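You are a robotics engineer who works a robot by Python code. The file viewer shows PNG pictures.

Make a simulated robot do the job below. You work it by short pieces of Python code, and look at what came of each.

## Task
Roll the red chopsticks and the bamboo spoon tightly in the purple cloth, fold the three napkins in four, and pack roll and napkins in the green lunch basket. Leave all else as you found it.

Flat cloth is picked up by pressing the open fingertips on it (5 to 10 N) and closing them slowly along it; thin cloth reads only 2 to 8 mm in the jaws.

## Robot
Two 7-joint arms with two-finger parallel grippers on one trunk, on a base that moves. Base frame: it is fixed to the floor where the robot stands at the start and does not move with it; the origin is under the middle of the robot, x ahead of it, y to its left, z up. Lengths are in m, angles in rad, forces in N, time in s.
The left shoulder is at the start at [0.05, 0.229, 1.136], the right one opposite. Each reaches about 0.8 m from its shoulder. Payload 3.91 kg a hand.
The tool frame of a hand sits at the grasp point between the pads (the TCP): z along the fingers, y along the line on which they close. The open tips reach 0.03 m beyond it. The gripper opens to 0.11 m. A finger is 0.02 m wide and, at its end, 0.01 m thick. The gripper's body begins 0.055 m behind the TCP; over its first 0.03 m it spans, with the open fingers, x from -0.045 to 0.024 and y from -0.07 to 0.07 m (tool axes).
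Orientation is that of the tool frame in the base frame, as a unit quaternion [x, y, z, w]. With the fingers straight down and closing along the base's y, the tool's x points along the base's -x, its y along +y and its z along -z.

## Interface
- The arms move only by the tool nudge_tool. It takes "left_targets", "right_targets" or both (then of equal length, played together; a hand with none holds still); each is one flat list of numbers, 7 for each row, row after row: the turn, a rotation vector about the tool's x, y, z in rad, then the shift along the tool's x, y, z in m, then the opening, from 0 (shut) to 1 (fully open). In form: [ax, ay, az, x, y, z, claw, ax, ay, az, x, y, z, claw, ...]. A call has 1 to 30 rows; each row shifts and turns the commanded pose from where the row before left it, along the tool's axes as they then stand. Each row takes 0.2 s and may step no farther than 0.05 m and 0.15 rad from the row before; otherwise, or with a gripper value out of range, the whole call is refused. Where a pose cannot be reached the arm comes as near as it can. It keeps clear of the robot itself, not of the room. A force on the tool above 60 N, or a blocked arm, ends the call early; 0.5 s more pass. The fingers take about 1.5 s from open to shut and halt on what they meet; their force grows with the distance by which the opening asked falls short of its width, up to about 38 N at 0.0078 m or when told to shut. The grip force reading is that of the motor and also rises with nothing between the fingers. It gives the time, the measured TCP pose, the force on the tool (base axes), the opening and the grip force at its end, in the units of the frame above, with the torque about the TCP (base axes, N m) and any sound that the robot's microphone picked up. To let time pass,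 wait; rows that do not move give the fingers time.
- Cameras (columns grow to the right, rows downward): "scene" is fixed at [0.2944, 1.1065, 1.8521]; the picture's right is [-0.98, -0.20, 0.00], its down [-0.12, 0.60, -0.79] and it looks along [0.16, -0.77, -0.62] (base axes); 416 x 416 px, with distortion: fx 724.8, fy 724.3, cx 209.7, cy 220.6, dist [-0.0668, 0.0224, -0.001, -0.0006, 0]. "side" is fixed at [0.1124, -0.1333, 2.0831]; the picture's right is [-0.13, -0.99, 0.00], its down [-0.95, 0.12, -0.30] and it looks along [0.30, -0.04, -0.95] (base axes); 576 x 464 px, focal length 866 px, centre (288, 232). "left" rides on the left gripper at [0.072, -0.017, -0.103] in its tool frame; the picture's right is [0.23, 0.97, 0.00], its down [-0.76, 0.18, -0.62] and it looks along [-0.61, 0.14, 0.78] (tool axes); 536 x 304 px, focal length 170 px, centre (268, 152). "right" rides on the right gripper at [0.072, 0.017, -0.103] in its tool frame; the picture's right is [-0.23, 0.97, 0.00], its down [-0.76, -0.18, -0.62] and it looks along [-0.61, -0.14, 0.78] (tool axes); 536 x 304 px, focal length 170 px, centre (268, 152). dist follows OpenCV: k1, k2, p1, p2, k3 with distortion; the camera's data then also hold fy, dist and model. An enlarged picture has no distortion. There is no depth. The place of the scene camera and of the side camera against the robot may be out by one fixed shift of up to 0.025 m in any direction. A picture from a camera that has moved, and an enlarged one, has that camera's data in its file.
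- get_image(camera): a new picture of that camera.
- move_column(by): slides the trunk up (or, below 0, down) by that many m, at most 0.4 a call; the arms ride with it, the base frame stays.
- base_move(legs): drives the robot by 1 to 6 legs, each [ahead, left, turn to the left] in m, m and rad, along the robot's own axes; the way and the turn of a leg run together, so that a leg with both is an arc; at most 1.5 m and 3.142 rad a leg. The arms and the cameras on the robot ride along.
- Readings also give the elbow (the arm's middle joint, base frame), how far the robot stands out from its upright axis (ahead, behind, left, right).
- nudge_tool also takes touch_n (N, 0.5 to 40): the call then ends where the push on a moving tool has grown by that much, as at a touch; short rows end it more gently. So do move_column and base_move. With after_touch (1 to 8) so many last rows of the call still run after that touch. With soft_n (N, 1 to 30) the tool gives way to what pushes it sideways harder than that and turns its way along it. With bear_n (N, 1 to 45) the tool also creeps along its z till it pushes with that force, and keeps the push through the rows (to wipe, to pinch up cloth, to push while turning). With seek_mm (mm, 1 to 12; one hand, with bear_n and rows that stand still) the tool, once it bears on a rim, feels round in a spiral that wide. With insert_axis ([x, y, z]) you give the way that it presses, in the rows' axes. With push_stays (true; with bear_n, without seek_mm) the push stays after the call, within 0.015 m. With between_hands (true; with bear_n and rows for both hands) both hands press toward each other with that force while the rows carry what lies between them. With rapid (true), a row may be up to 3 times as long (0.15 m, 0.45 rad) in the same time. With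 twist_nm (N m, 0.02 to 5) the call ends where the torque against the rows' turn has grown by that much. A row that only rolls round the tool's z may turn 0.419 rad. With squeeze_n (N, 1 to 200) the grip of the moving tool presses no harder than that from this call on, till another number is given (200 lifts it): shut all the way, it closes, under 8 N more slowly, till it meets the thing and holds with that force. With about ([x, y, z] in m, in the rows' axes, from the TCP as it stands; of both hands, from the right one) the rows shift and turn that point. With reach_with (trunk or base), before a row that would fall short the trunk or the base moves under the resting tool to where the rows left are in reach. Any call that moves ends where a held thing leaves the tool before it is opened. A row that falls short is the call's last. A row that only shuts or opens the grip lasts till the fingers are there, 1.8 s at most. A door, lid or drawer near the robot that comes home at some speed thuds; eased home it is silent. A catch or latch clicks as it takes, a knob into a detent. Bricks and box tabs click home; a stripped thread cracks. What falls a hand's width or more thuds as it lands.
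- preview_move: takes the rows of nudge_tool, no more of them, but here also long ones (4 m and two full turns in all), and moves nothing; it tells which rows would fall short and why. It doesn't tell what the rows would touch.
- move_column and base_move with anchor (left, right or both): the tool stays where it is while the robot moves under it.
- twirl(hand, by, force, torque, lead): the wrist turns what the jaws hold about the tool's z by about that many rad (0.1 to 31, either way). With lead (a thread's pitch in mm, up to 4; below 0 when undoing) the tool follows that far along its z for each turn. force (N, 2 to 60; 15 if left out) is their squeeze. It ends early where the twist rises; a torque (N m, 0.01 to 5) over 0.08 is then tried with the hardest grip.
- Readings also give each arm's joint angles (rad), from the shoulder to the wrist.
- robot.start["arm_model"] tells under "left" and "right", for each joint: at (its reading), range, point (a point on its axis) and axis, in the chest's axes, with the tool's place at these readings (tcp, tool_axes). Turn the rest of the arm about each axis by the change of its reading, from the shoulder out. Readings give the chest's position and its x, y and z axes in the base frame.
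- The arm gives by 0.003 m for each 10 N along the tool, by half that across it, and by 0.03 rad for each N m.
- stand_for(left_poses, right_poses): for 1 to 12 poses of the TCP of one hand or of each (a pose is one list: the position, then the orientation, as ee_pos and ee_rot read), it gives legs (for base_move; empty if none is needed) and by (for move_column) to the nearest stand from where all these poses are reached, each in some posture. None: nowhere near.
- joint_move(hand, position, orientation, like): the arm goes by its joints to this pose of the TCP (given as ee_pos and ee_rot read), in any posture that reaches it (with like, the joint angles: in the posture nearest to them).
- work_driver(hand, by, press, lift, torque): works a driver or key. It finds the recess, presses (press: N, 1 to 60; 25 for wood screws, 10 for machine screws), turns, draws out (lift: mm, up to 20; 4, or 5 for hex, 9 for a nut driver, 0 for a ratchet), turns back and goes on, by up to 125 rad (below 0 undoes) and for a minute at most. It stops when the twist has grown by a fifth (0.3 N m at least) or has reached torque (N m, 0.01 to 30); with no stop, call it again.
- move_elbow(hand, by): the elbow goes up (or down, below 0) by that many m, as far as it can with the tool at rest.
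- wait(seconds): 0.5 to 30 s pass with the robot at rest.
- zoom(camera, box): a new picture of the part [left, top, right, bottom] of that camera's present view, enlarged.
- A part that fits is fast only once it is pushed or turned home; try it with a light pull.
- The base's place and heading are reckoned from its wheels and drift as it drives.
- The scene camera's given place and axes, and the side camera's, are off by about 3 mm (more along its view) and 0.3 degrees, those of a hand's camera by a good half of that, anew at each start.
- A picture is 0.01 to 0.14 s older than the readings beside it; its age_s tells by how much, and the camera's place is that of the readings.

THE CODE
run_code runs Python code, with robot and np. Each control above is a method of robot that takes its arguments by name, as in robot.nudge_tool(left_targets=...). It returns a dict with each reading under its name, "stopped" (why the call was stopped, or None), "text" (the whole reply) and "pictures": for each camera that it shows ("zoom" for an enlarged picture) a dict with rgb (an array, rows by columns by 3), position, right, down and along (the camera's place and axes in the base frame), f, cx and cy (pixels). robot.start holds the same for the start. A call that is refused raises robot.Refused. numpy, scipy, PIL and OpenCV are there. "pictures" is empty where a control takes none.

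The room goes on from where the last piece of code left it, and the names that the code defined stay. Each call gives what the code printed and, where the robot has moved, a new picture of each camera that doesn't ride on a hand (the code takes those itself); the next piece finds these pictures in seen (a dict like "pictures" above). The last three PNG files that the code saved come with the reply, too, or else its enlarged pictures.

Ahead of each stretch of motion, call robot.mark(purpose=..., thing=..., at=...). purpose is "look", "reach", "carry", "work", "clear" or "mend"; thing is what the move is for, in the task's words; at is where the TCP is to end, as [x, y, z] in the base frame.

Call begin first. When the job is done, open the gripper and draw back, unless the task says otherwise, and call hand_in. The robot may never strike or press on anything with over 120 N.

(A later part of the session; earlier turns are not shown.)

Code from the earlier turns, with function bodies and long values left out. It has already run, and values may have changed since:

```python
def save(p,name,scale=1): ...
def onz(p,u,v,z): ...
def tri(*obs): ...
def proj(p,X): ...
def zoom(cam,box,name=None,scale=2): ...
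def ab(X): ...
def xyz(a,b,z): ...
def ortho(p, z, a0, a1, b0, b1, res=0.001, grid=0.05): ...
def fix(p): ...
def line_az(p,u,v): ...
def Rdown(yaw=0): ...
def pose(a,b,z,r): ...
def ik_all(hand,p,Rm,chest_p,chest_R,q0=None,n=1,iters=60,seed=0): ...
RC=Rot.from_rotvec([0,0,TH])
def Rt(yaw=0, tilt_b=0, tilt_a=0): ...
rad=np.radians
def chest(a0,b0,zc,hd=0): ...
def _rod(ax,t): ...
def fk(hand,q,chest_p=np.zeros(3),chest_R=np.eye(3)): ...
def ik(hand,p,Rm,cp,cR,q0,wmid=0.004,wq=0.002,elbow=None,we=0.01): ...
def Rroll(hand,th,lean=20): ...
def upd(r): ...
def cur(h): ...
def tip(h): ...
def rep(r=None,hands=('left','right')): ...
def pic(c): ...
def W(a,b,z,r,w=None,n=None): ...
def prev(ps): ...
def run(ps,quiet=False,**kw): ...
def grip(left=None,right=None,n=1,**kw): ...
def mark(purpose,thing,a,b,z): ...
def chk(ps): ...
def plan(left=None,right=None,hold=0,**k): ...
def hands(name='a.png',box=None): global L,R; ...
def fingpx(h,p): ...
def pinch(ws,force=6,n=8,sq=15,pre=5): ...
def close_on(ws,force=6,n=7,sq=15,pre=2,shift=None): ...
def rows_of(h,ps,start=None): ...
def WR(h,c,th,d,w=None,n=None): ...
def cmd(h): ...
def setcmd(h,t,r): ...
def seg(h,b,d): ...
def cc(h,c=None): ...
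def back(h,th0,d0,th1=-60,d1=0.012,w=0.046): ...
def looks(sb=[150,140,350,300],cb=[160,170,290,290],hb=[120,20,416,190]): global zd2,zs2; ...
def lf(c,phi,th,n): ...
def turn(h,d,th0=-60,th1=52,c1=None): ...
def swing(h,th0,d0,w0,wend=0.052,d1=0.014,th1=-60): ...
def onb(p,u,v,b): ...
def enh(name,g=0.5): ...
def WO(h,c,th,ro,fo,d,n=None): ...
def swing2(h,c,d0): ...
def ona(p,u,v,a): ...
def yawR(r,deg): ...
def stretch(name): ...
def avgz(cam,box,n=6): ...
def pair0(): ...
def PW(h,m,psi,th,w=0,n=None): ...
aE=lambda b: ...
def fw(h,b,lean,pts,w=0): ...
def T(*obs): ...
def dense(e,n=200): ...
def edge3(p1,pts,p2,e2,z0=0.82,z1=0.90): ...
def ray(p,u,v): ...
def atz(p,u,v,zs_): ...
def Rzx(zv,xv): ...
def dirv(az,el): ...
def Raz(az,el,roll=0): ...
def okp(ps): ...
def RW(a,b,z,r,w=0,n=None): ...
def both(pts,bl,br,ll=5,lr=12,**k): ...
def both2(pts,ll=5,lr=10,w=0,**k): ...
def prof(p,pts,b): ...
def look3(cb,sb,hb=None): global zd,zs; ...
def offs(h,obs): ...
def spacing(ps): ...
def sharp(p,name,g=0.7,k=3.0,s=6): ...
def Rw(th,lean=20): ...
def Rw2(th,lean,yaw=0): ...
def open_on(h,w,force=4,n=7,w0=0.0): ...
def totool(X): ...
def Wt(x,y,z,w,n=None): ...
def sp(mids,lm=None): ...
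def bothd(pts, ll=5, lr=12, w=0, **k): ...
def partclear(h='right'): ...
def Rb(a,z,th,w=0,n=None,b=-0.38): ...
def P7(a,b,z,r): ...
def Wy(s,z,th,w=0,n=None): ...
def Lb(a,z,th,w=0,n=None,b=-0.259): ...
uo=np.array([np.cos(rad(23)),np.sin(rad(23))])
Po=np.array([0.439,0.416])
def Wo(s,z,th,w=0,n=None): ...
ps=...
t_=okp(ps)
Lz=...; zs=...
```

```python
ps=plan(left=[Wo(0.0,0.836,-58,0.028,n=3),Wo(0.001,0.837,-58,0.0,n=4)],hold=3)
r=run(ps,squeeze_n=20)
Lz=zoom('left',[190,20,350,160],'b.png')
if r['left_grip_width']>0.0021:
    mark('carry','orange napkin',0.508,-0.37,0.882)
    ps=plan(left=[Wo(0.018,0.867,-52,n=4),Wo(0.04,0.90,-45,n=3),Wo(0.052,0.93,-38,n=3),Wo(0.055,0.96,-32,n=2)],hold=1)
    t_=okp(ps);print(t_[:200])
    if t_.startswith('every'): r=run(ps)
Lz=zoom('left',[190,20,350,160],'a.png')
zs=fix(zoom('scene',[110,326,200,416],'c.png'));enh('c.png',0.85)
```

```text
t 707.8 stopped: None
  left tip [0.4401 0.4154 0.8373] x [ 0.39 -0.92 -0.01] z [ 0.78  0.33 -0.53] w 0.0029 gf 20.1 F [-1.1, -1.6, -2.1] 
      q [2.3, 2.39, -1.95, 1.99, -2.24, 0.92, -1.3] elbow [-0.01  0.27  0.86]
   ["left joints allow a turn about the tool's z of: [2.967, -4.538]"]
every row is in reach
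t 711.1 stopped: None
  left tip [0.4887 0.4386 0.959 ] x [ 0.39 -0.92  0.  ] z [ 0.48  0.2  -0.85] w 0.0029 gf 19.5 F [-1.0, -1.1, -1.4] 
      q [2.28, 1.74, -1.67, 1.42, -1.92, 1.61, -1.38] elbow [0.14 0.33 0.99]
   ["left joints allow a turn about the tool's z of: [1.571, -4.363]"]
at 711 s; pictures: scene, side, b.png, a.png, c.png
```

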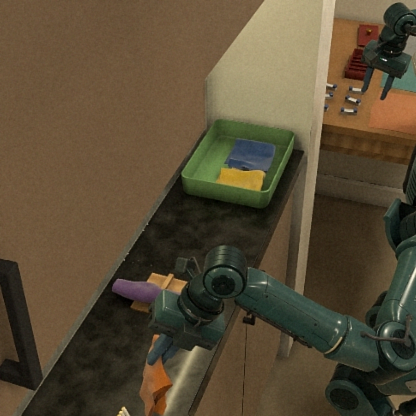

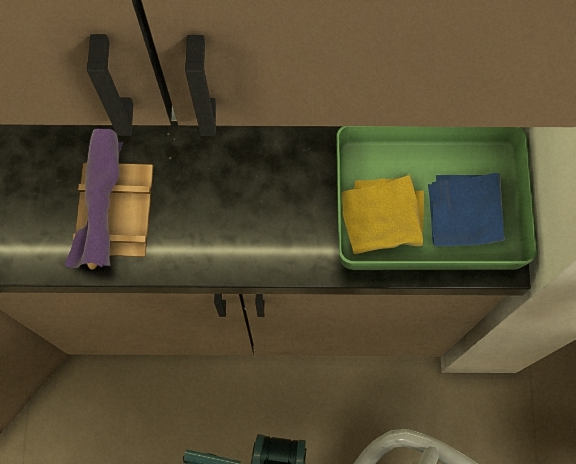

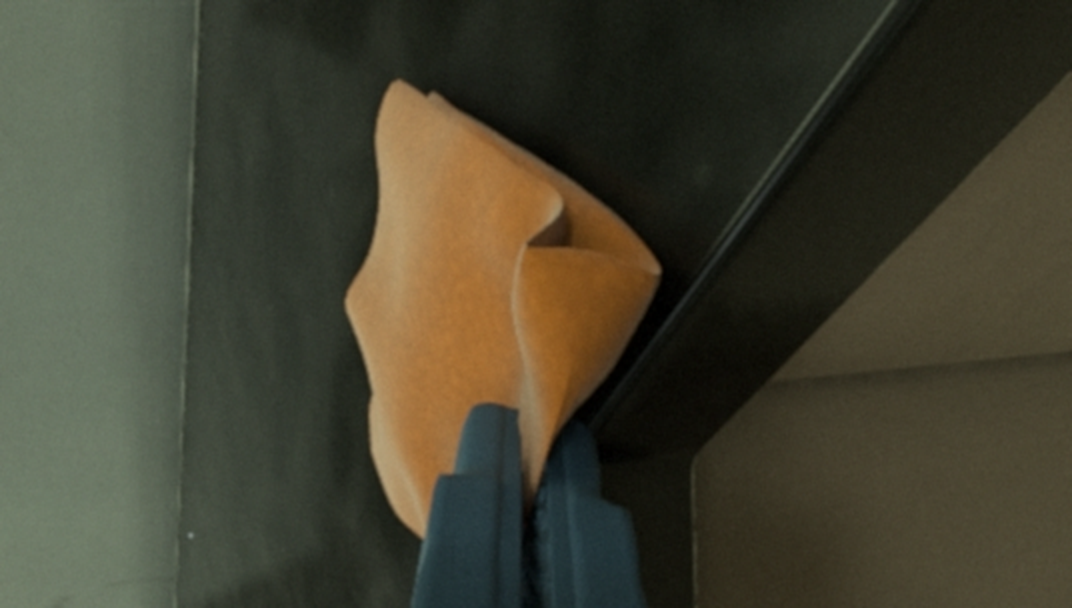

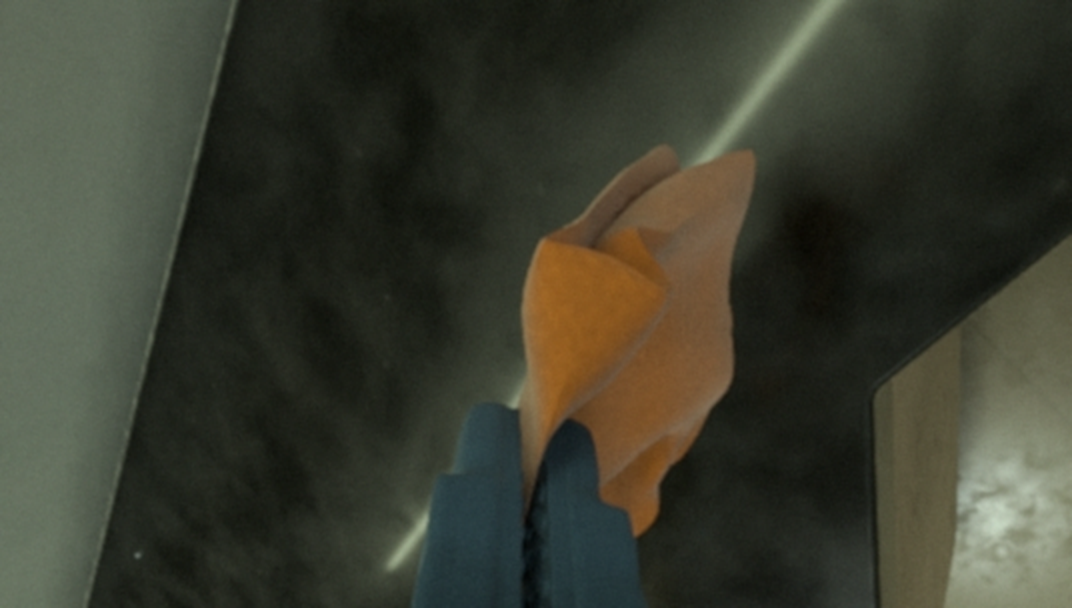

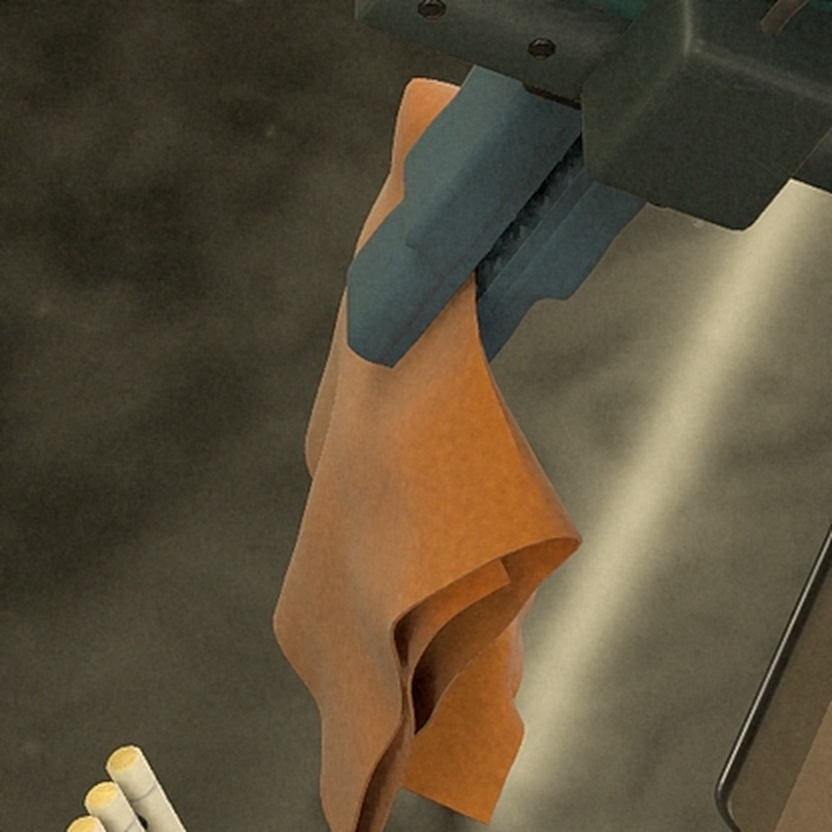

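```python
ps=plan(left=[W(0.505,0.36,1.0,yawR(Rroll('left',-29,0),18),0),W(0.54,0.16,1.02,yawR(Rroll('left',-28,0),9),0),W(0.585,-0.10,1.02,yawR(Rroll('left',-28,1),2),0),W(0.61,-0.26,1.012,Rroll('left',-28,2),0),W(0.618,-0.342,0.99,Rroll('left',-28,3),0)],ease=True,dl=0.032,hold=2)
t_=okp(ps);print(len(ps['left']),t_[:200])
if t_.startswith('every'):
    r=run(ps)
    Lz=zoom('left',[230,30,390,170],'a.png');enh('a.png',0.9)
    zs=fix(zoom('scene',[190,85,280,175],'c.png'));enh('c.png',0.8)
    zd=fix(zoom('side',[325,110,560,290],'b.png'));enh('b.png',0.8)
```

```text
29 every row is in reach
t 717.1 stopped: None
  left tip [ 0.6178 -0.3425  0.9897] x [-0.02 -1.    0.04] z [ 0.47 -0.05 -0.88] w 0.0029 gf 19.3 F [-1.2, -1.0, -1.3] 
      q [1.96, -0.08, -1.66, 0.82, -1.62, 1.48, -0.49] elbow [ 0.37 -0.08  1.12]
   ["left joints allow a turn about the tool's z of: [2.443, -3.491]"]
at 718 s; pictures: scene, side, a.png, c.png, b.png
```

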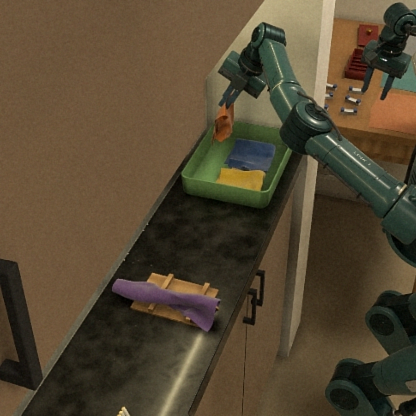

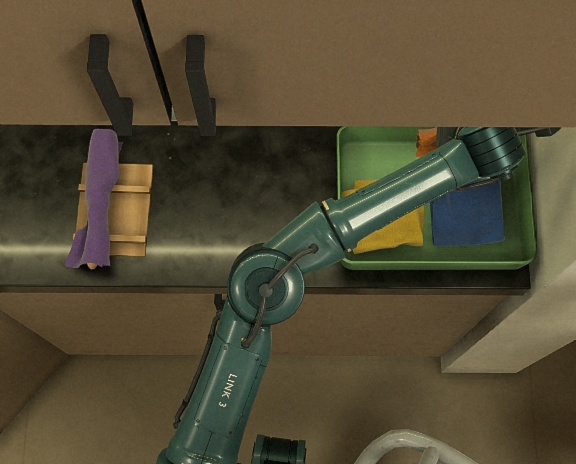

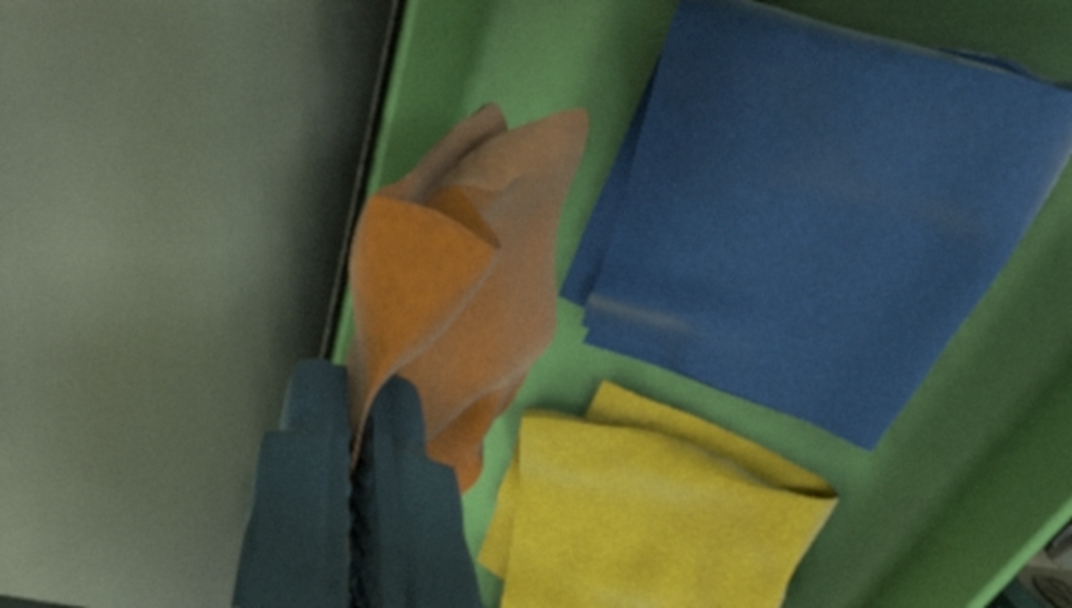

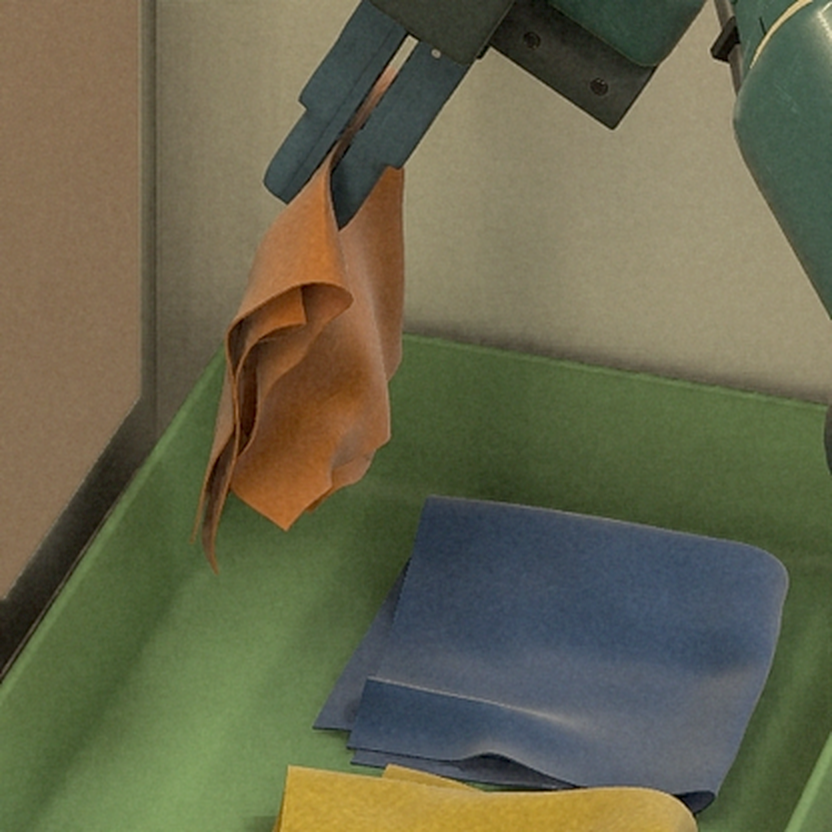

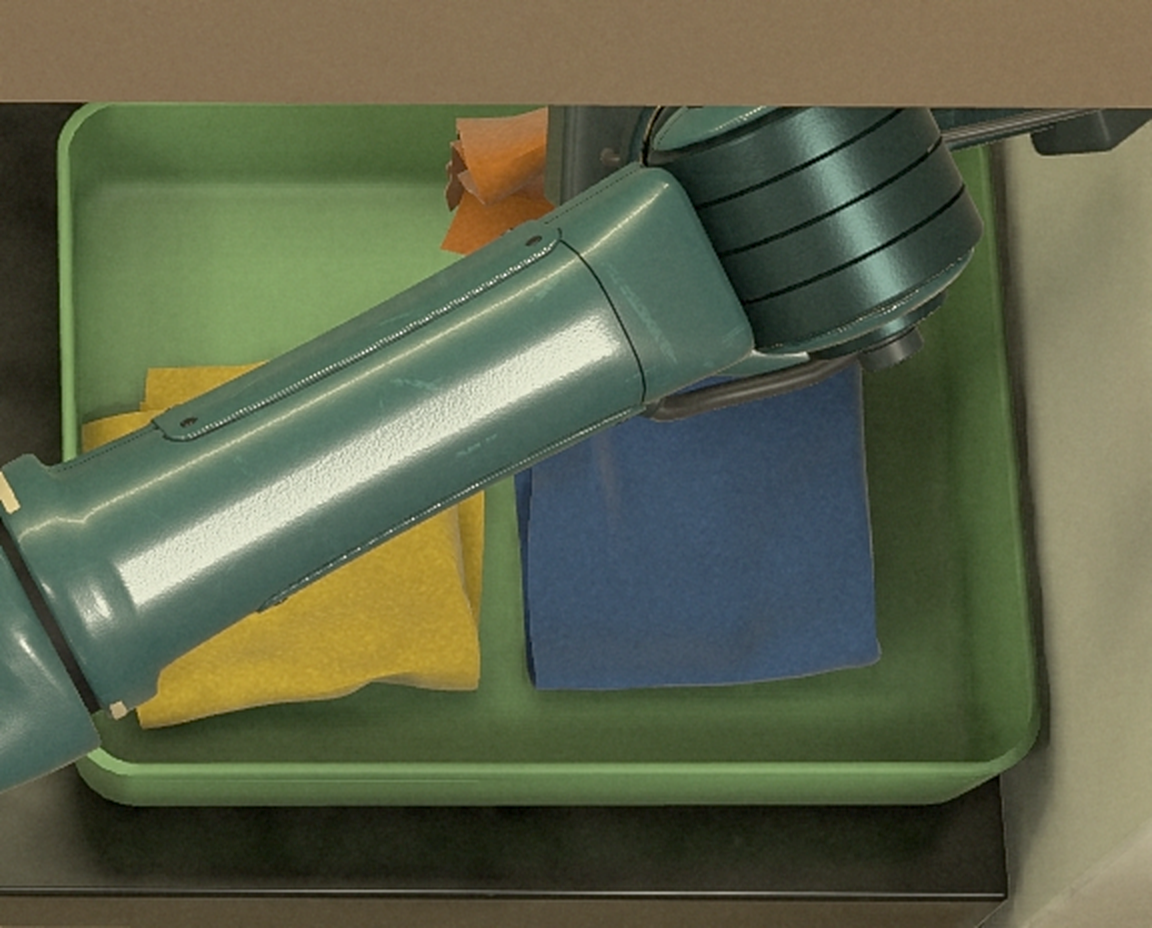

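```python
def Ro(th,tb=-3): return Rt(np.pi,rad(tb),rad(th))
ps=plan(left=[W(0.588,-0.372,0.985,Rt(rad(135),rad(-18),rad(19)),0),W(0.556,-0.408,0.972,Ro(28),0)],ease=True,hold=2)
t_=okp(ps);print(len(ps['left']),t_[:200])
if t_.startswith('every'):
    r=run(ps)
    Lz=zoom('left',[160,30,340,170],'a.png');enh('a.png',0.9)
    zs=fix(zoom('scene',[200,85,290,175],'c.png'));enh('c.png',0.8)
    zd=fix(zoom('side',[400,110,560,260],'b.png'));enh('b.png',0.8)
```

```text
18 every row is in reach
t 721.2 stopped: None
  left tip [ 0.5561 -0.4072  0.9726] x [1.   0.02 0.05] z [ 0.05 -0.47 -0.88] w 0.0029 gf 19.9 F [-0.6, 0.0, -0.9] 
      q [1.82, -0.02, -1.45, 0.81, -1.27, 1.37, 1.07] elbow [ 0.38 -0.06  1.09]
   ["left joints allow a turn about the tool's z of: [4.014, -1.92]"]
at 721 s; pictures: scene, side, a.png, c.png, b.png
```

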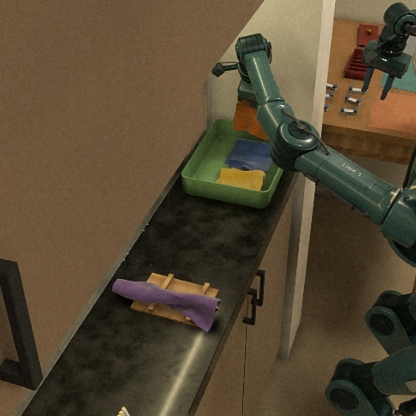

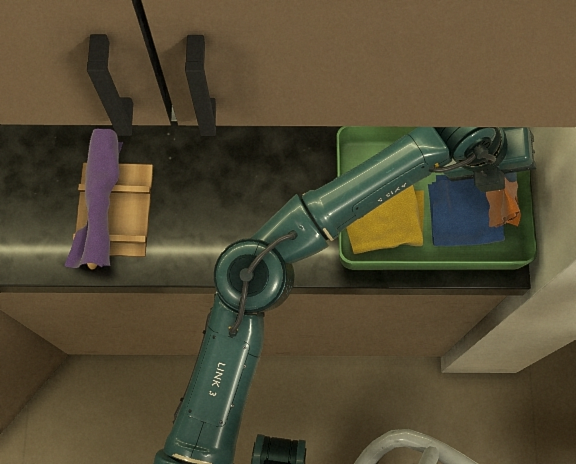

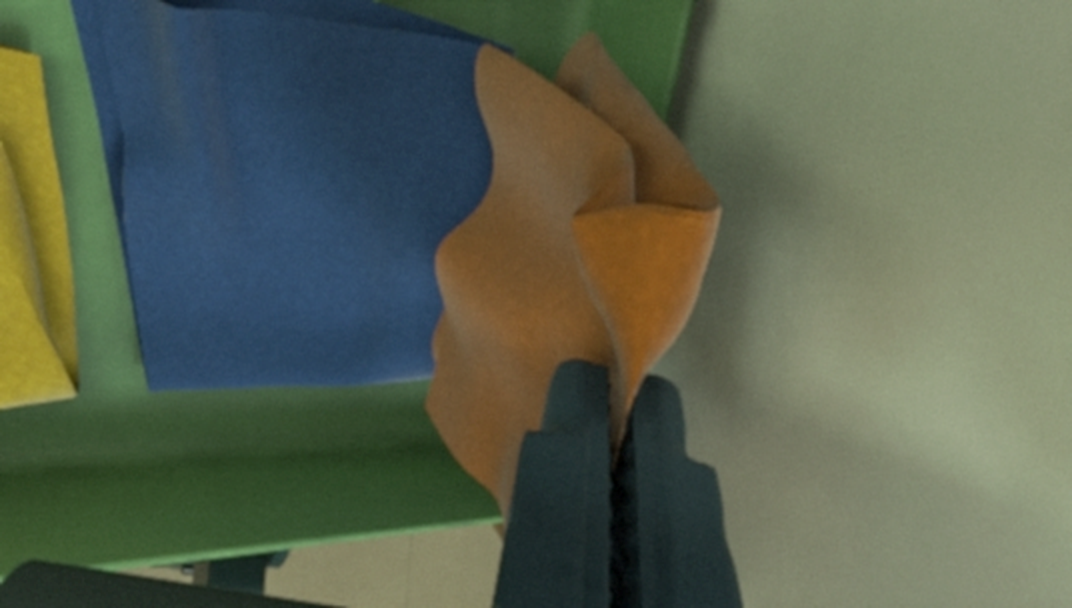

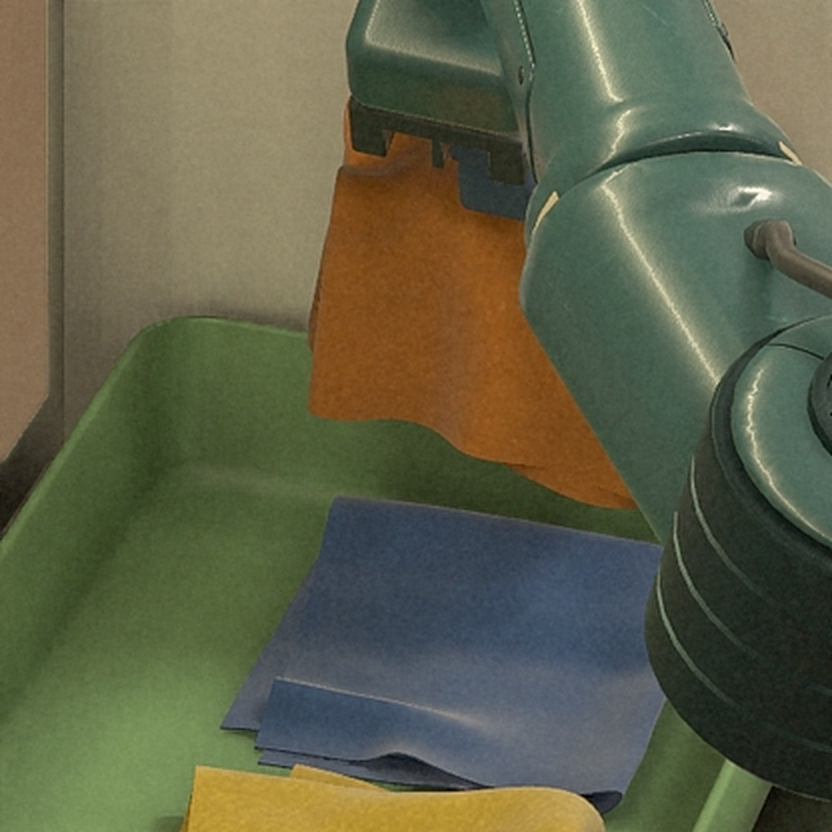

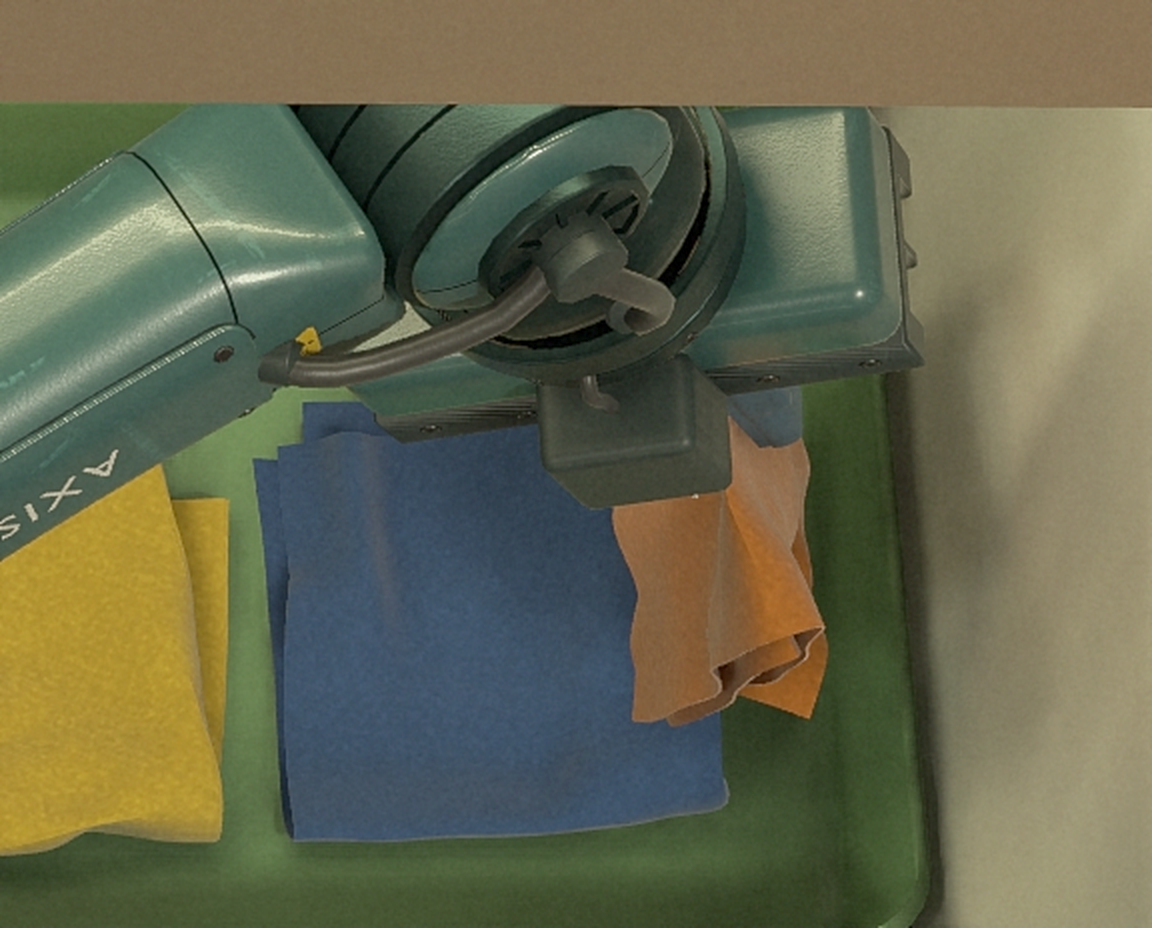

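```python
print('far corner',T((Lz,485,44),(zs,312,412)),tri((Lz,485/2,22),(zs,156,206))[1])
print('bulge',T((Lz,437,255),(zs,470,457)),T((Lz,437,255),(zd,613,515)))
print('near',T((Lz,427,402),(zd,632,640)),T((Lz,497,495),(zd,635,720)))
print('far corner 2',atz(Lz,590,35,[0.88,0.89,0.90]))
print([atz(zs,u,v,0.84) for u,v in [(335,497),(500,520)]], T((Lz,150,389),(zd,293,840)))
```

```text
far corner [ 0.608  -0.4002  0.8983] [0.0002, 0.0002]
bulge [ 0.5598 -0.3936  0.8968] [ 0.5596 -0.3938  0.8964]
near [ 0.5237 -0.3915  0.9094] [ 0.5021 -0.3974  0.9259]
far corner 2 [array([ 0.614 , -0.4353,  0.88  ]), array([ 0.6144, -0.4301,  0.89  ]), array([ 0.6148, -0.4249,  0.9   ])]
[[array([ 0.615 , -0.4506,  0.84  ])], [array([ 0.5661, -0.4537,  0.84  ])]] [ 0.4949 -0.3242  0.8427]
at 721 s; pictures: none, as the robot has not moved
```

```python
def Lo(b,z,th,w=0,n=None,a=0.55): return W(a,b,z,Ro(th,-2),w,n)
mark('carry','orange napkin',0.549,-0.305,0.88)
ps=plan(left=[Lo(-0.418,0.94,28,n=3),Lo(-0.415,0.912,28,n=3),Lo(-0.378,0.903,29,n=5),Lo(-0.348,0.885,31,n=4),Lo(-0.329,0.866,32,n=3),Lo(-0.321,0.855,32,n=2)],hold=1)
t_=okp(ps);print(len(ps['left']),t_[:300])
if t_.startswith('every'):
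    r=run(ps)
    Lz=zoom('left',[180,10,420,170],'a.png');enh('a.png',0.9)
    zs=fix(zoom('scene',[200,110,290,200],'c.png'));enh('c.png',0.8)
    zd=fix(zoom('side',[380,130,550,280],'b.png'));enh('b.png',0.8)
```

```text
23 every row is in reach
t 726.1 stopped: None
  left tip [ 0.5496 -0.3214  0.8547] x [1.   0.02 0.02] z [ 0.03 -0.53 -0.85] w 0.0029 gf 20.0 F [-0.7, 0.1, -0.5] 
      q [1.6, 0.39, -1.5, 1.35, -1.36, 1.12, 1.14] elbow [0.4  0.06 1.02]
   ["left joints allow a turn about the tool's z of: [4.014, -1.92]"]
at 726 s; pictures: scene, side, a.png, c.png, b.png
```

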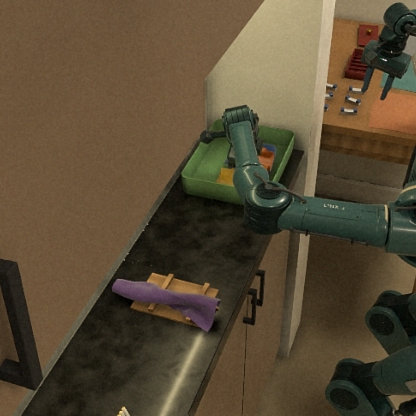

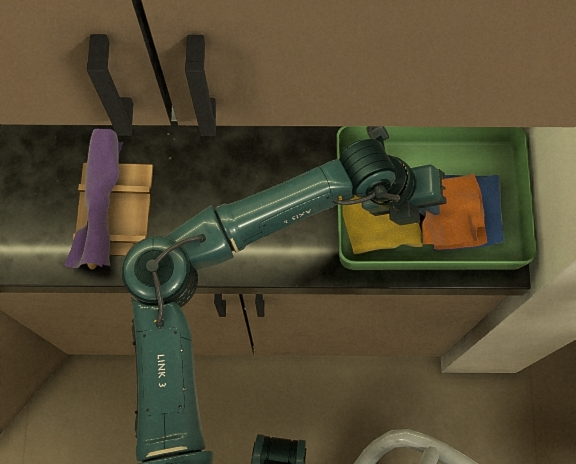

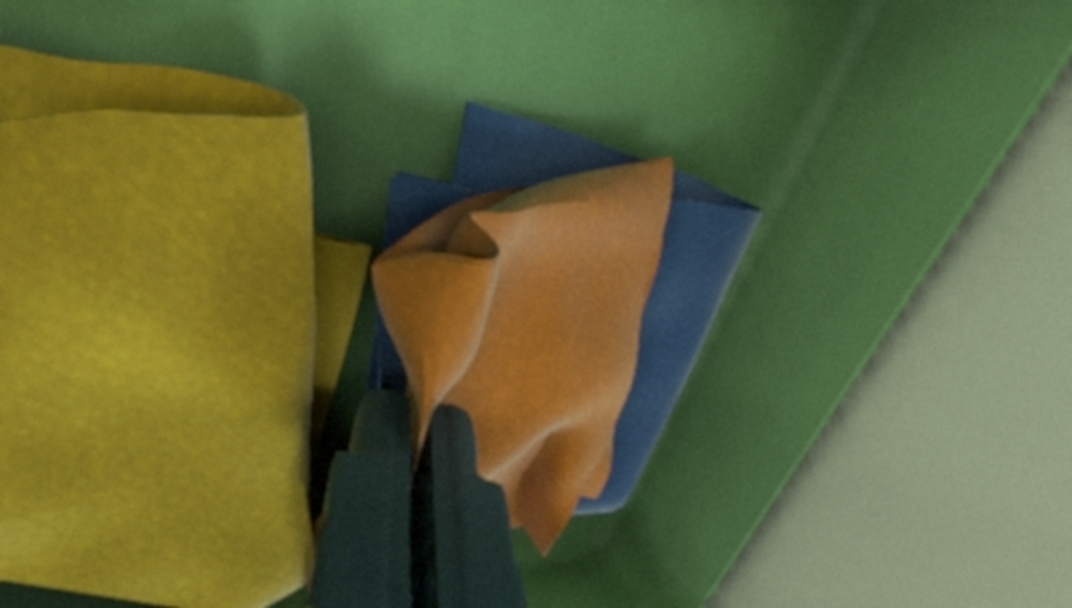

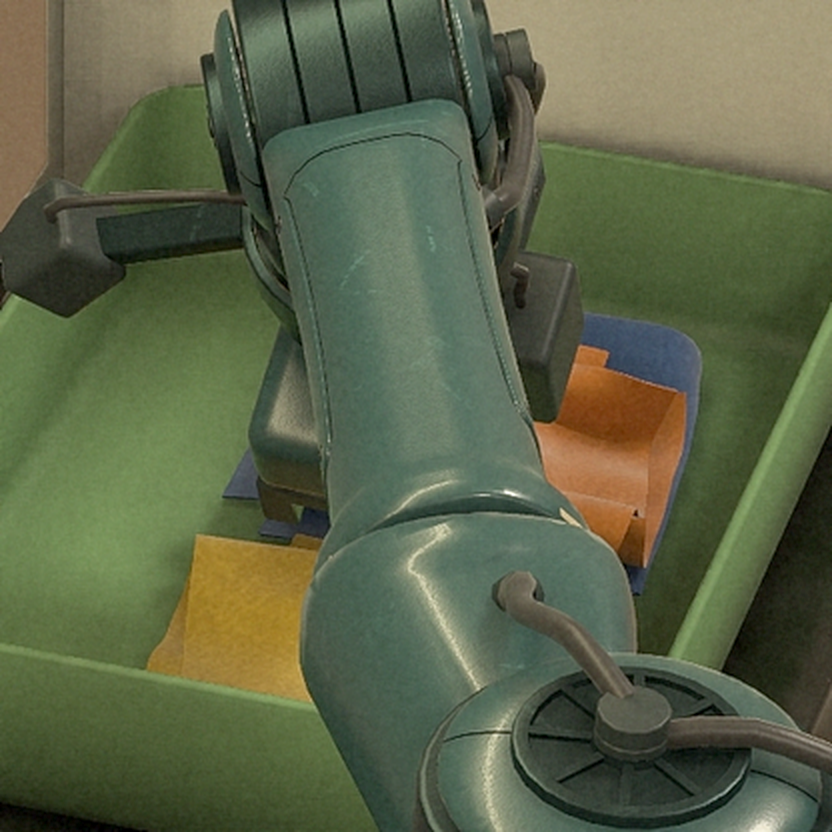

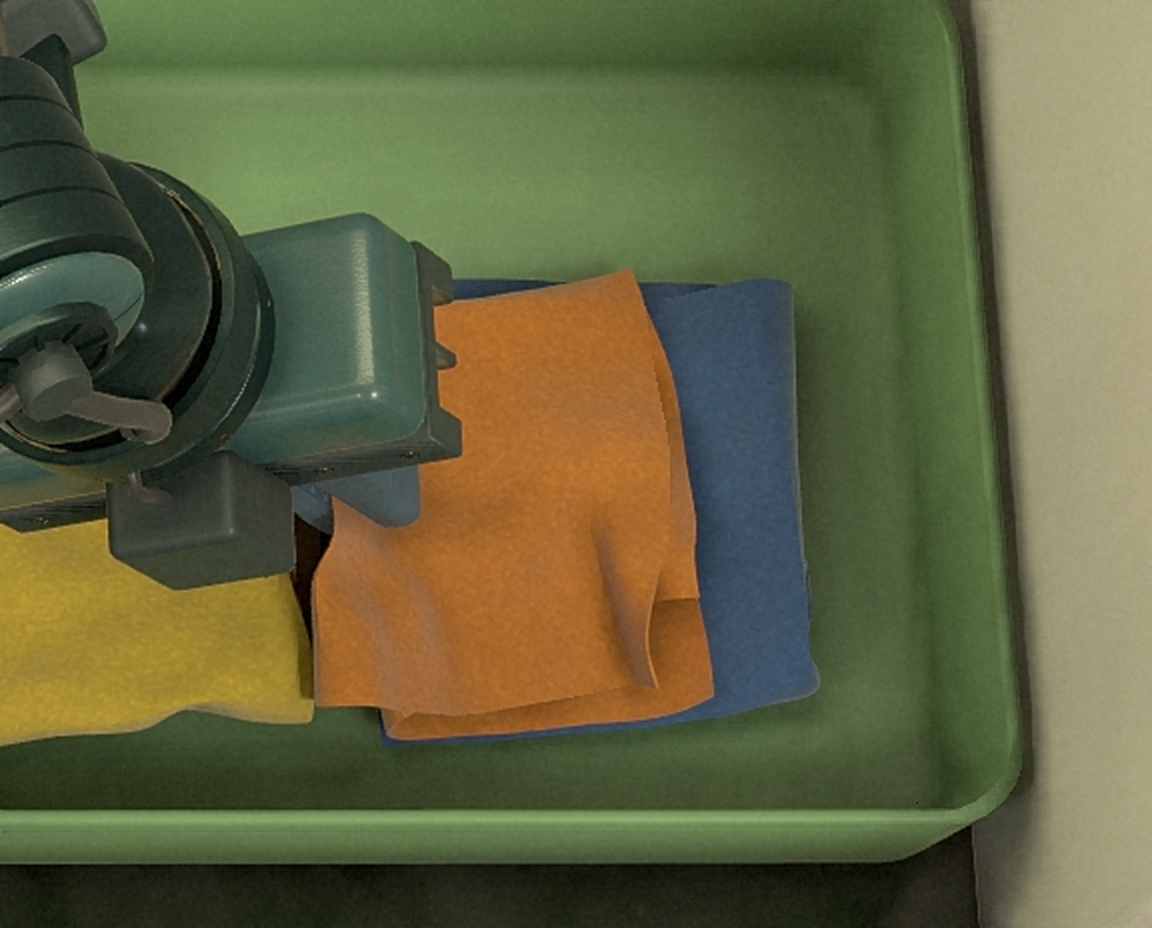

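```python
mark('clear','orange napkin',0.55,-0.24,0.97)
r=grip(left=0.022)
ps=plan(left=[Lo(-0.303,0.882,32,0.022,n=4),Lo(-0.275,0.925,28,0.026,n=3)],hold=1)
t_=okp(ps);print(len(ps['left']),t_[:300])
if t_.startswith('every'):
    r=run(ps)
    Lz=zoom('left',[200,10,440,170],'a.png');enh('a.png',0.9)
    zs=fix(zoom('scene',[105,245,230,350],'c.png'));enh('c.png',0.8)
    zd=fix(zoom('side',[20,120,200,280],'b.png'));enh('b.png',0.8)
```

```text
t 726.9 stopped: None
  left tip [ 0.5496 -0.3214  0.8546] x [1.   0.02 0.02] z [ 0.03 -0.53 -0.85] w 0.022 gf 0.0 F [-0.6, 0.1, -0.6] 
      q [1.6, 0.39, -1.5, 1.35, -1.36, 1.12, 1.14] elbow [0.4  0.06 1.02]
   ["left joints allow a turn about the tool's z of: [4.014, -1.92]"]
10 every row is in reach
t 729.2 stopped: None
  left tip [ 0.5495 -0.2755  0.9258] x [1.   0.01 0.03] z [ 0.04 -0.47 -0.88] w 0.0249 gf 0.1 F [-0.7, -0.2, -0.9] 
      q [1.73, 0.46, -1.46, 1.36, -1.29, 1.32, 1.13] elbow [0.4  0.08 1.06]
   ["left joints allow a turn about the tool's z of: [4.014, -1.92]"]
at 729 s; pictures: scene, side, a.png, c.png, b.png
```

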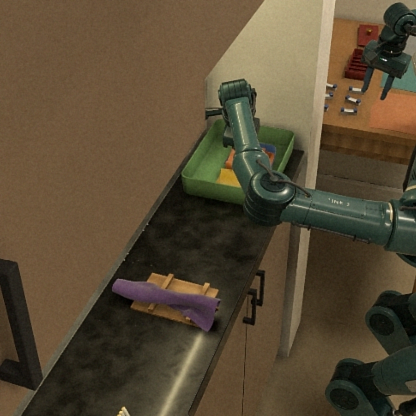

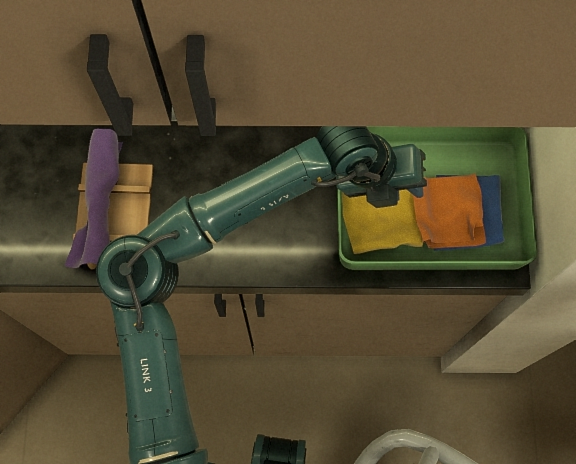

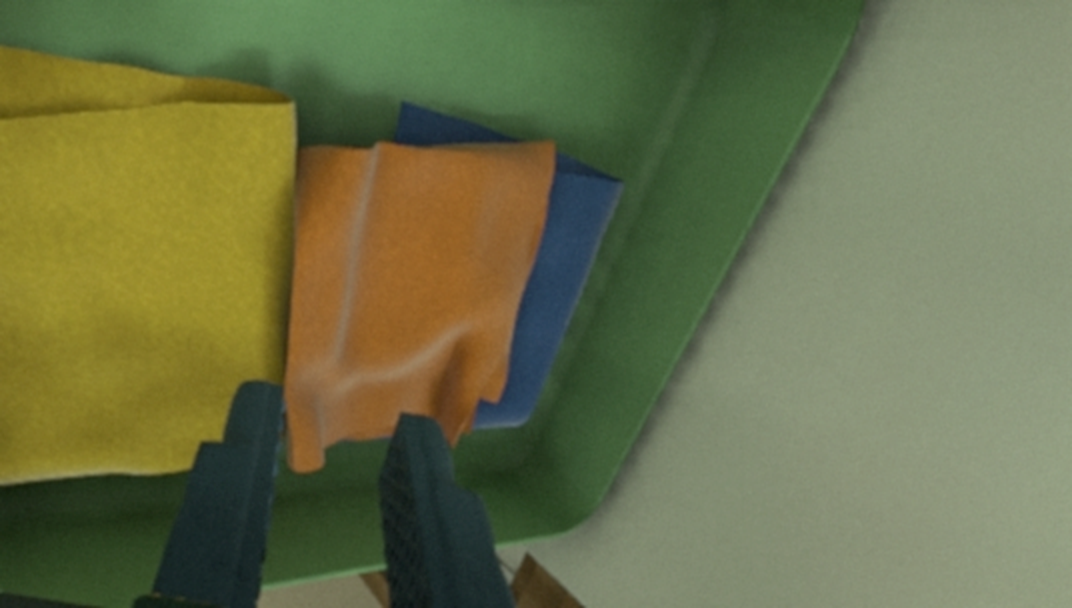

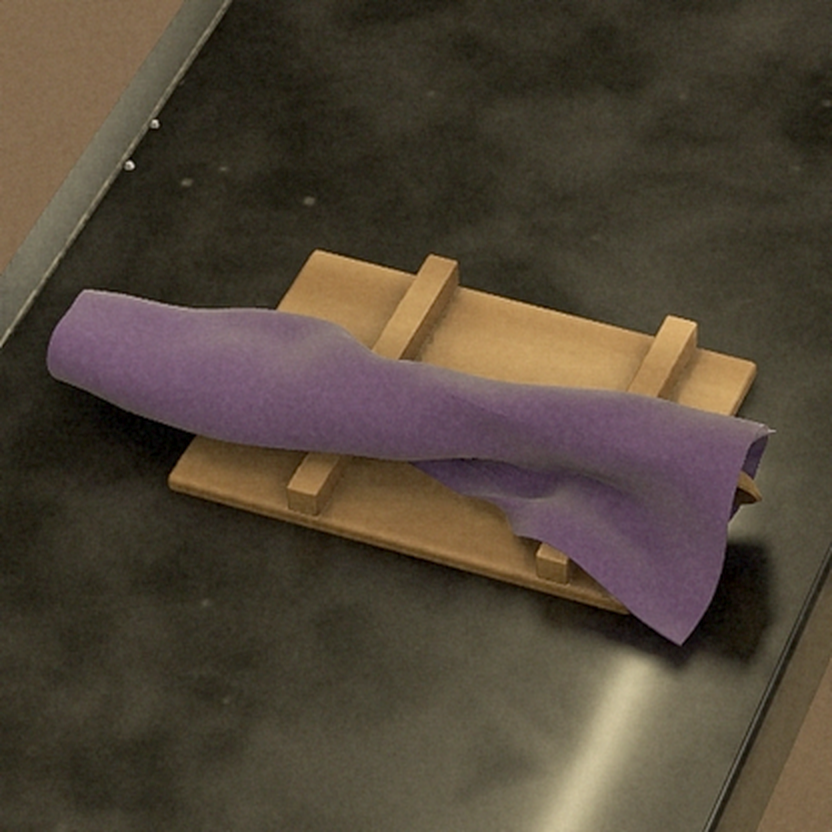

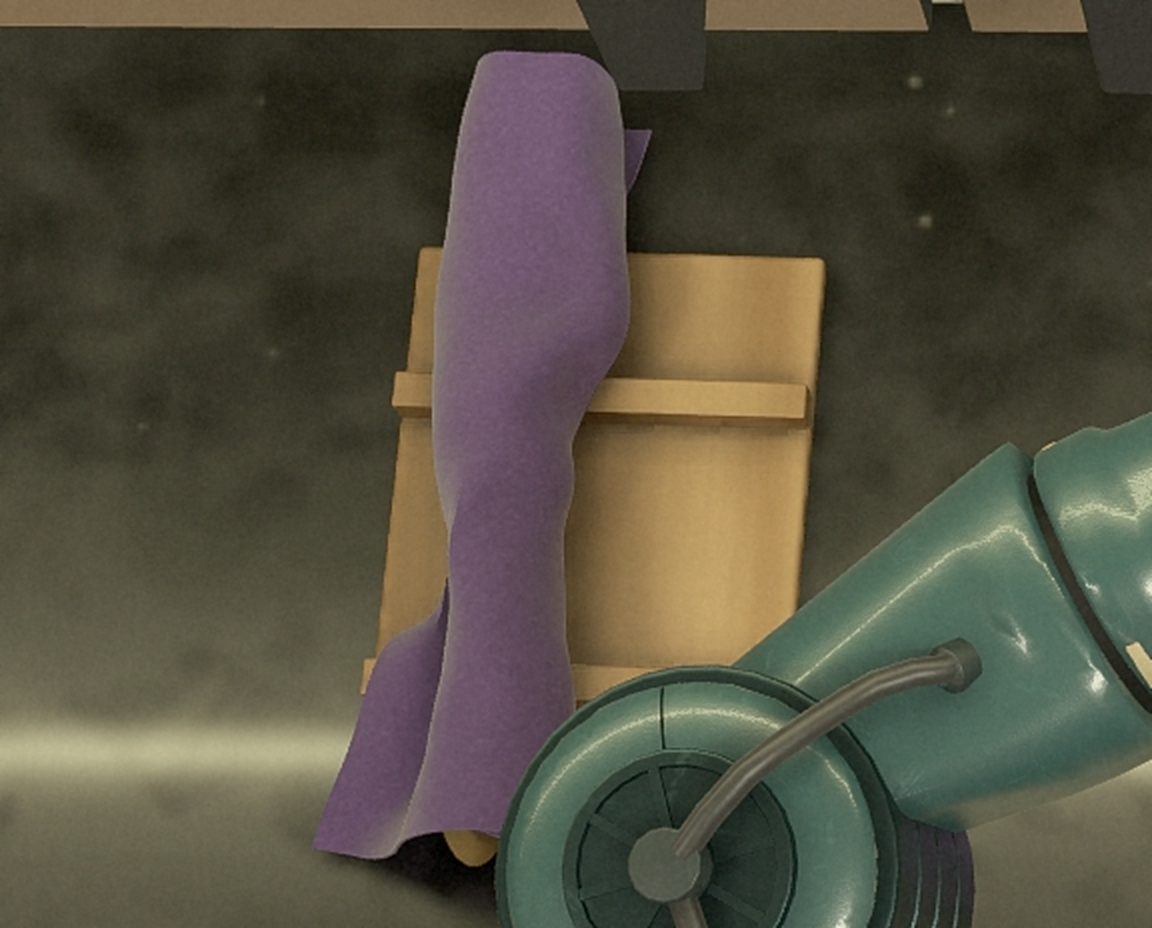

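```python
for nm,u,v,z in [('waist L',449,560,0.853),('waist R',564,560,0.853),('far L',475,65,0.855),('far R',612,70,0.855),('wide L',437,310,0.853),('wide R',630,310,0.853),('spoon tip',472,866,0.85),('flare',314,848,0.835),('near rail',368,675,0.84),('far rail',400,390,0.84),('tail far',652,130,0.827)]:
    print(nm,atz(zd,u,v,z))
print('flare',T((zd,314,848),(zs,682,645)),'spoon tip',T((zd,472,866),(zs,762,500)),'crease',T((zd,458,490),(zs,447,397)))
print('board',T((zd,824,260),(zs,318,251)),'rail',T((zd,806,386),(zs,430,256)))
```

```text
waist L [array([0.5379, 0.1976, 0.853 ])]
waist R [array([0.5379, 0.1678, 0.853 ])]
far L [array([0.6768, 0.1998, 0.855 ])]
far R [array([0.6753, 0.163 , 0.855 ])]
wide L [array([0.6074, 0.2056, 0.853 ])]
wide R [array([0.6074, 0.1546, 0.853 ])]
spoon tip [array([0.4566, 0.1868, 0.85  ])]
flare [array([0.4654, 0.2315, 0.835 ])]
near rail [array([0.5107, 0.2197, 0.84  ])]
far rail [array([0.5898, 0.217 , 0.84  ])]
tail far [array([0.67  , 0.1571, 0.827 ])]
flare [0.4655 0.2326 0.831 ] spoon tip [0.4559 0.1868 0.8498] crease [0.5518 0.193  0.8676]
board [0.63   0.1078 0.8305] rail [0.5904 0.1093 0.8408]
at 729 s; pictures: none, as the robot has not moved
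```

```python
rP=yawR(Rt(np.pi,rad(5),rad(-9)),-1.5)
print((RC.inv()*rP).as_matrix().round(2))
mark('reach','roll',0.546,0.178,0.871)
ps=plan(left=[W(0.55,-0.17,0.955,Ro(20),0.035),W(0.548,0.03,0.955,Rt(np.pi,rad(2),rad(3)),0.048),W(0.548,0.155,0.915,rP,0.052),W(0.547,0.177,0.882,rP,0.052)],ease=True,dl=0.033,hold=1)
t_=okp(ps);print(len(ps['left']),t_[:300])
if t_.startswith('every'):
    r=run(ps)
    L=pic('left');save(L,'a.png',2)
    zs=fix(zoom('scene',[105,235,230,350],'c.png'));enh('c.png',0.8)
    zd=fix(zoom('side',[325,110,550,290],'b.png'));enh('b.png',0.85)
```

```text
[[ 1.   -0.03 -0.08]
 [-0.01 -0.99  0.16]
 [-0.09 -0.16 -0.98]]
18 every row is in reach
t 733.1 stopped: None
  left tip [0.5465 0.1774 0.8806] x [ 1.   -0.01 -0.09] z [-0.09  0.16 -0.98] w 0.0524 gf 0.0 F [-0.6, 0.3, -0.2] 
      q [1.88, 1.13, -1.72, 1.4, -1.57, 1.87, 0.43] elbow [0.29 0.26 1.05]
   ["left joints allow a turn about the tool's z of: [3.316, -2.443]"]
at 733 s; pictures: scene, side, a.png, c.png, b.png
```

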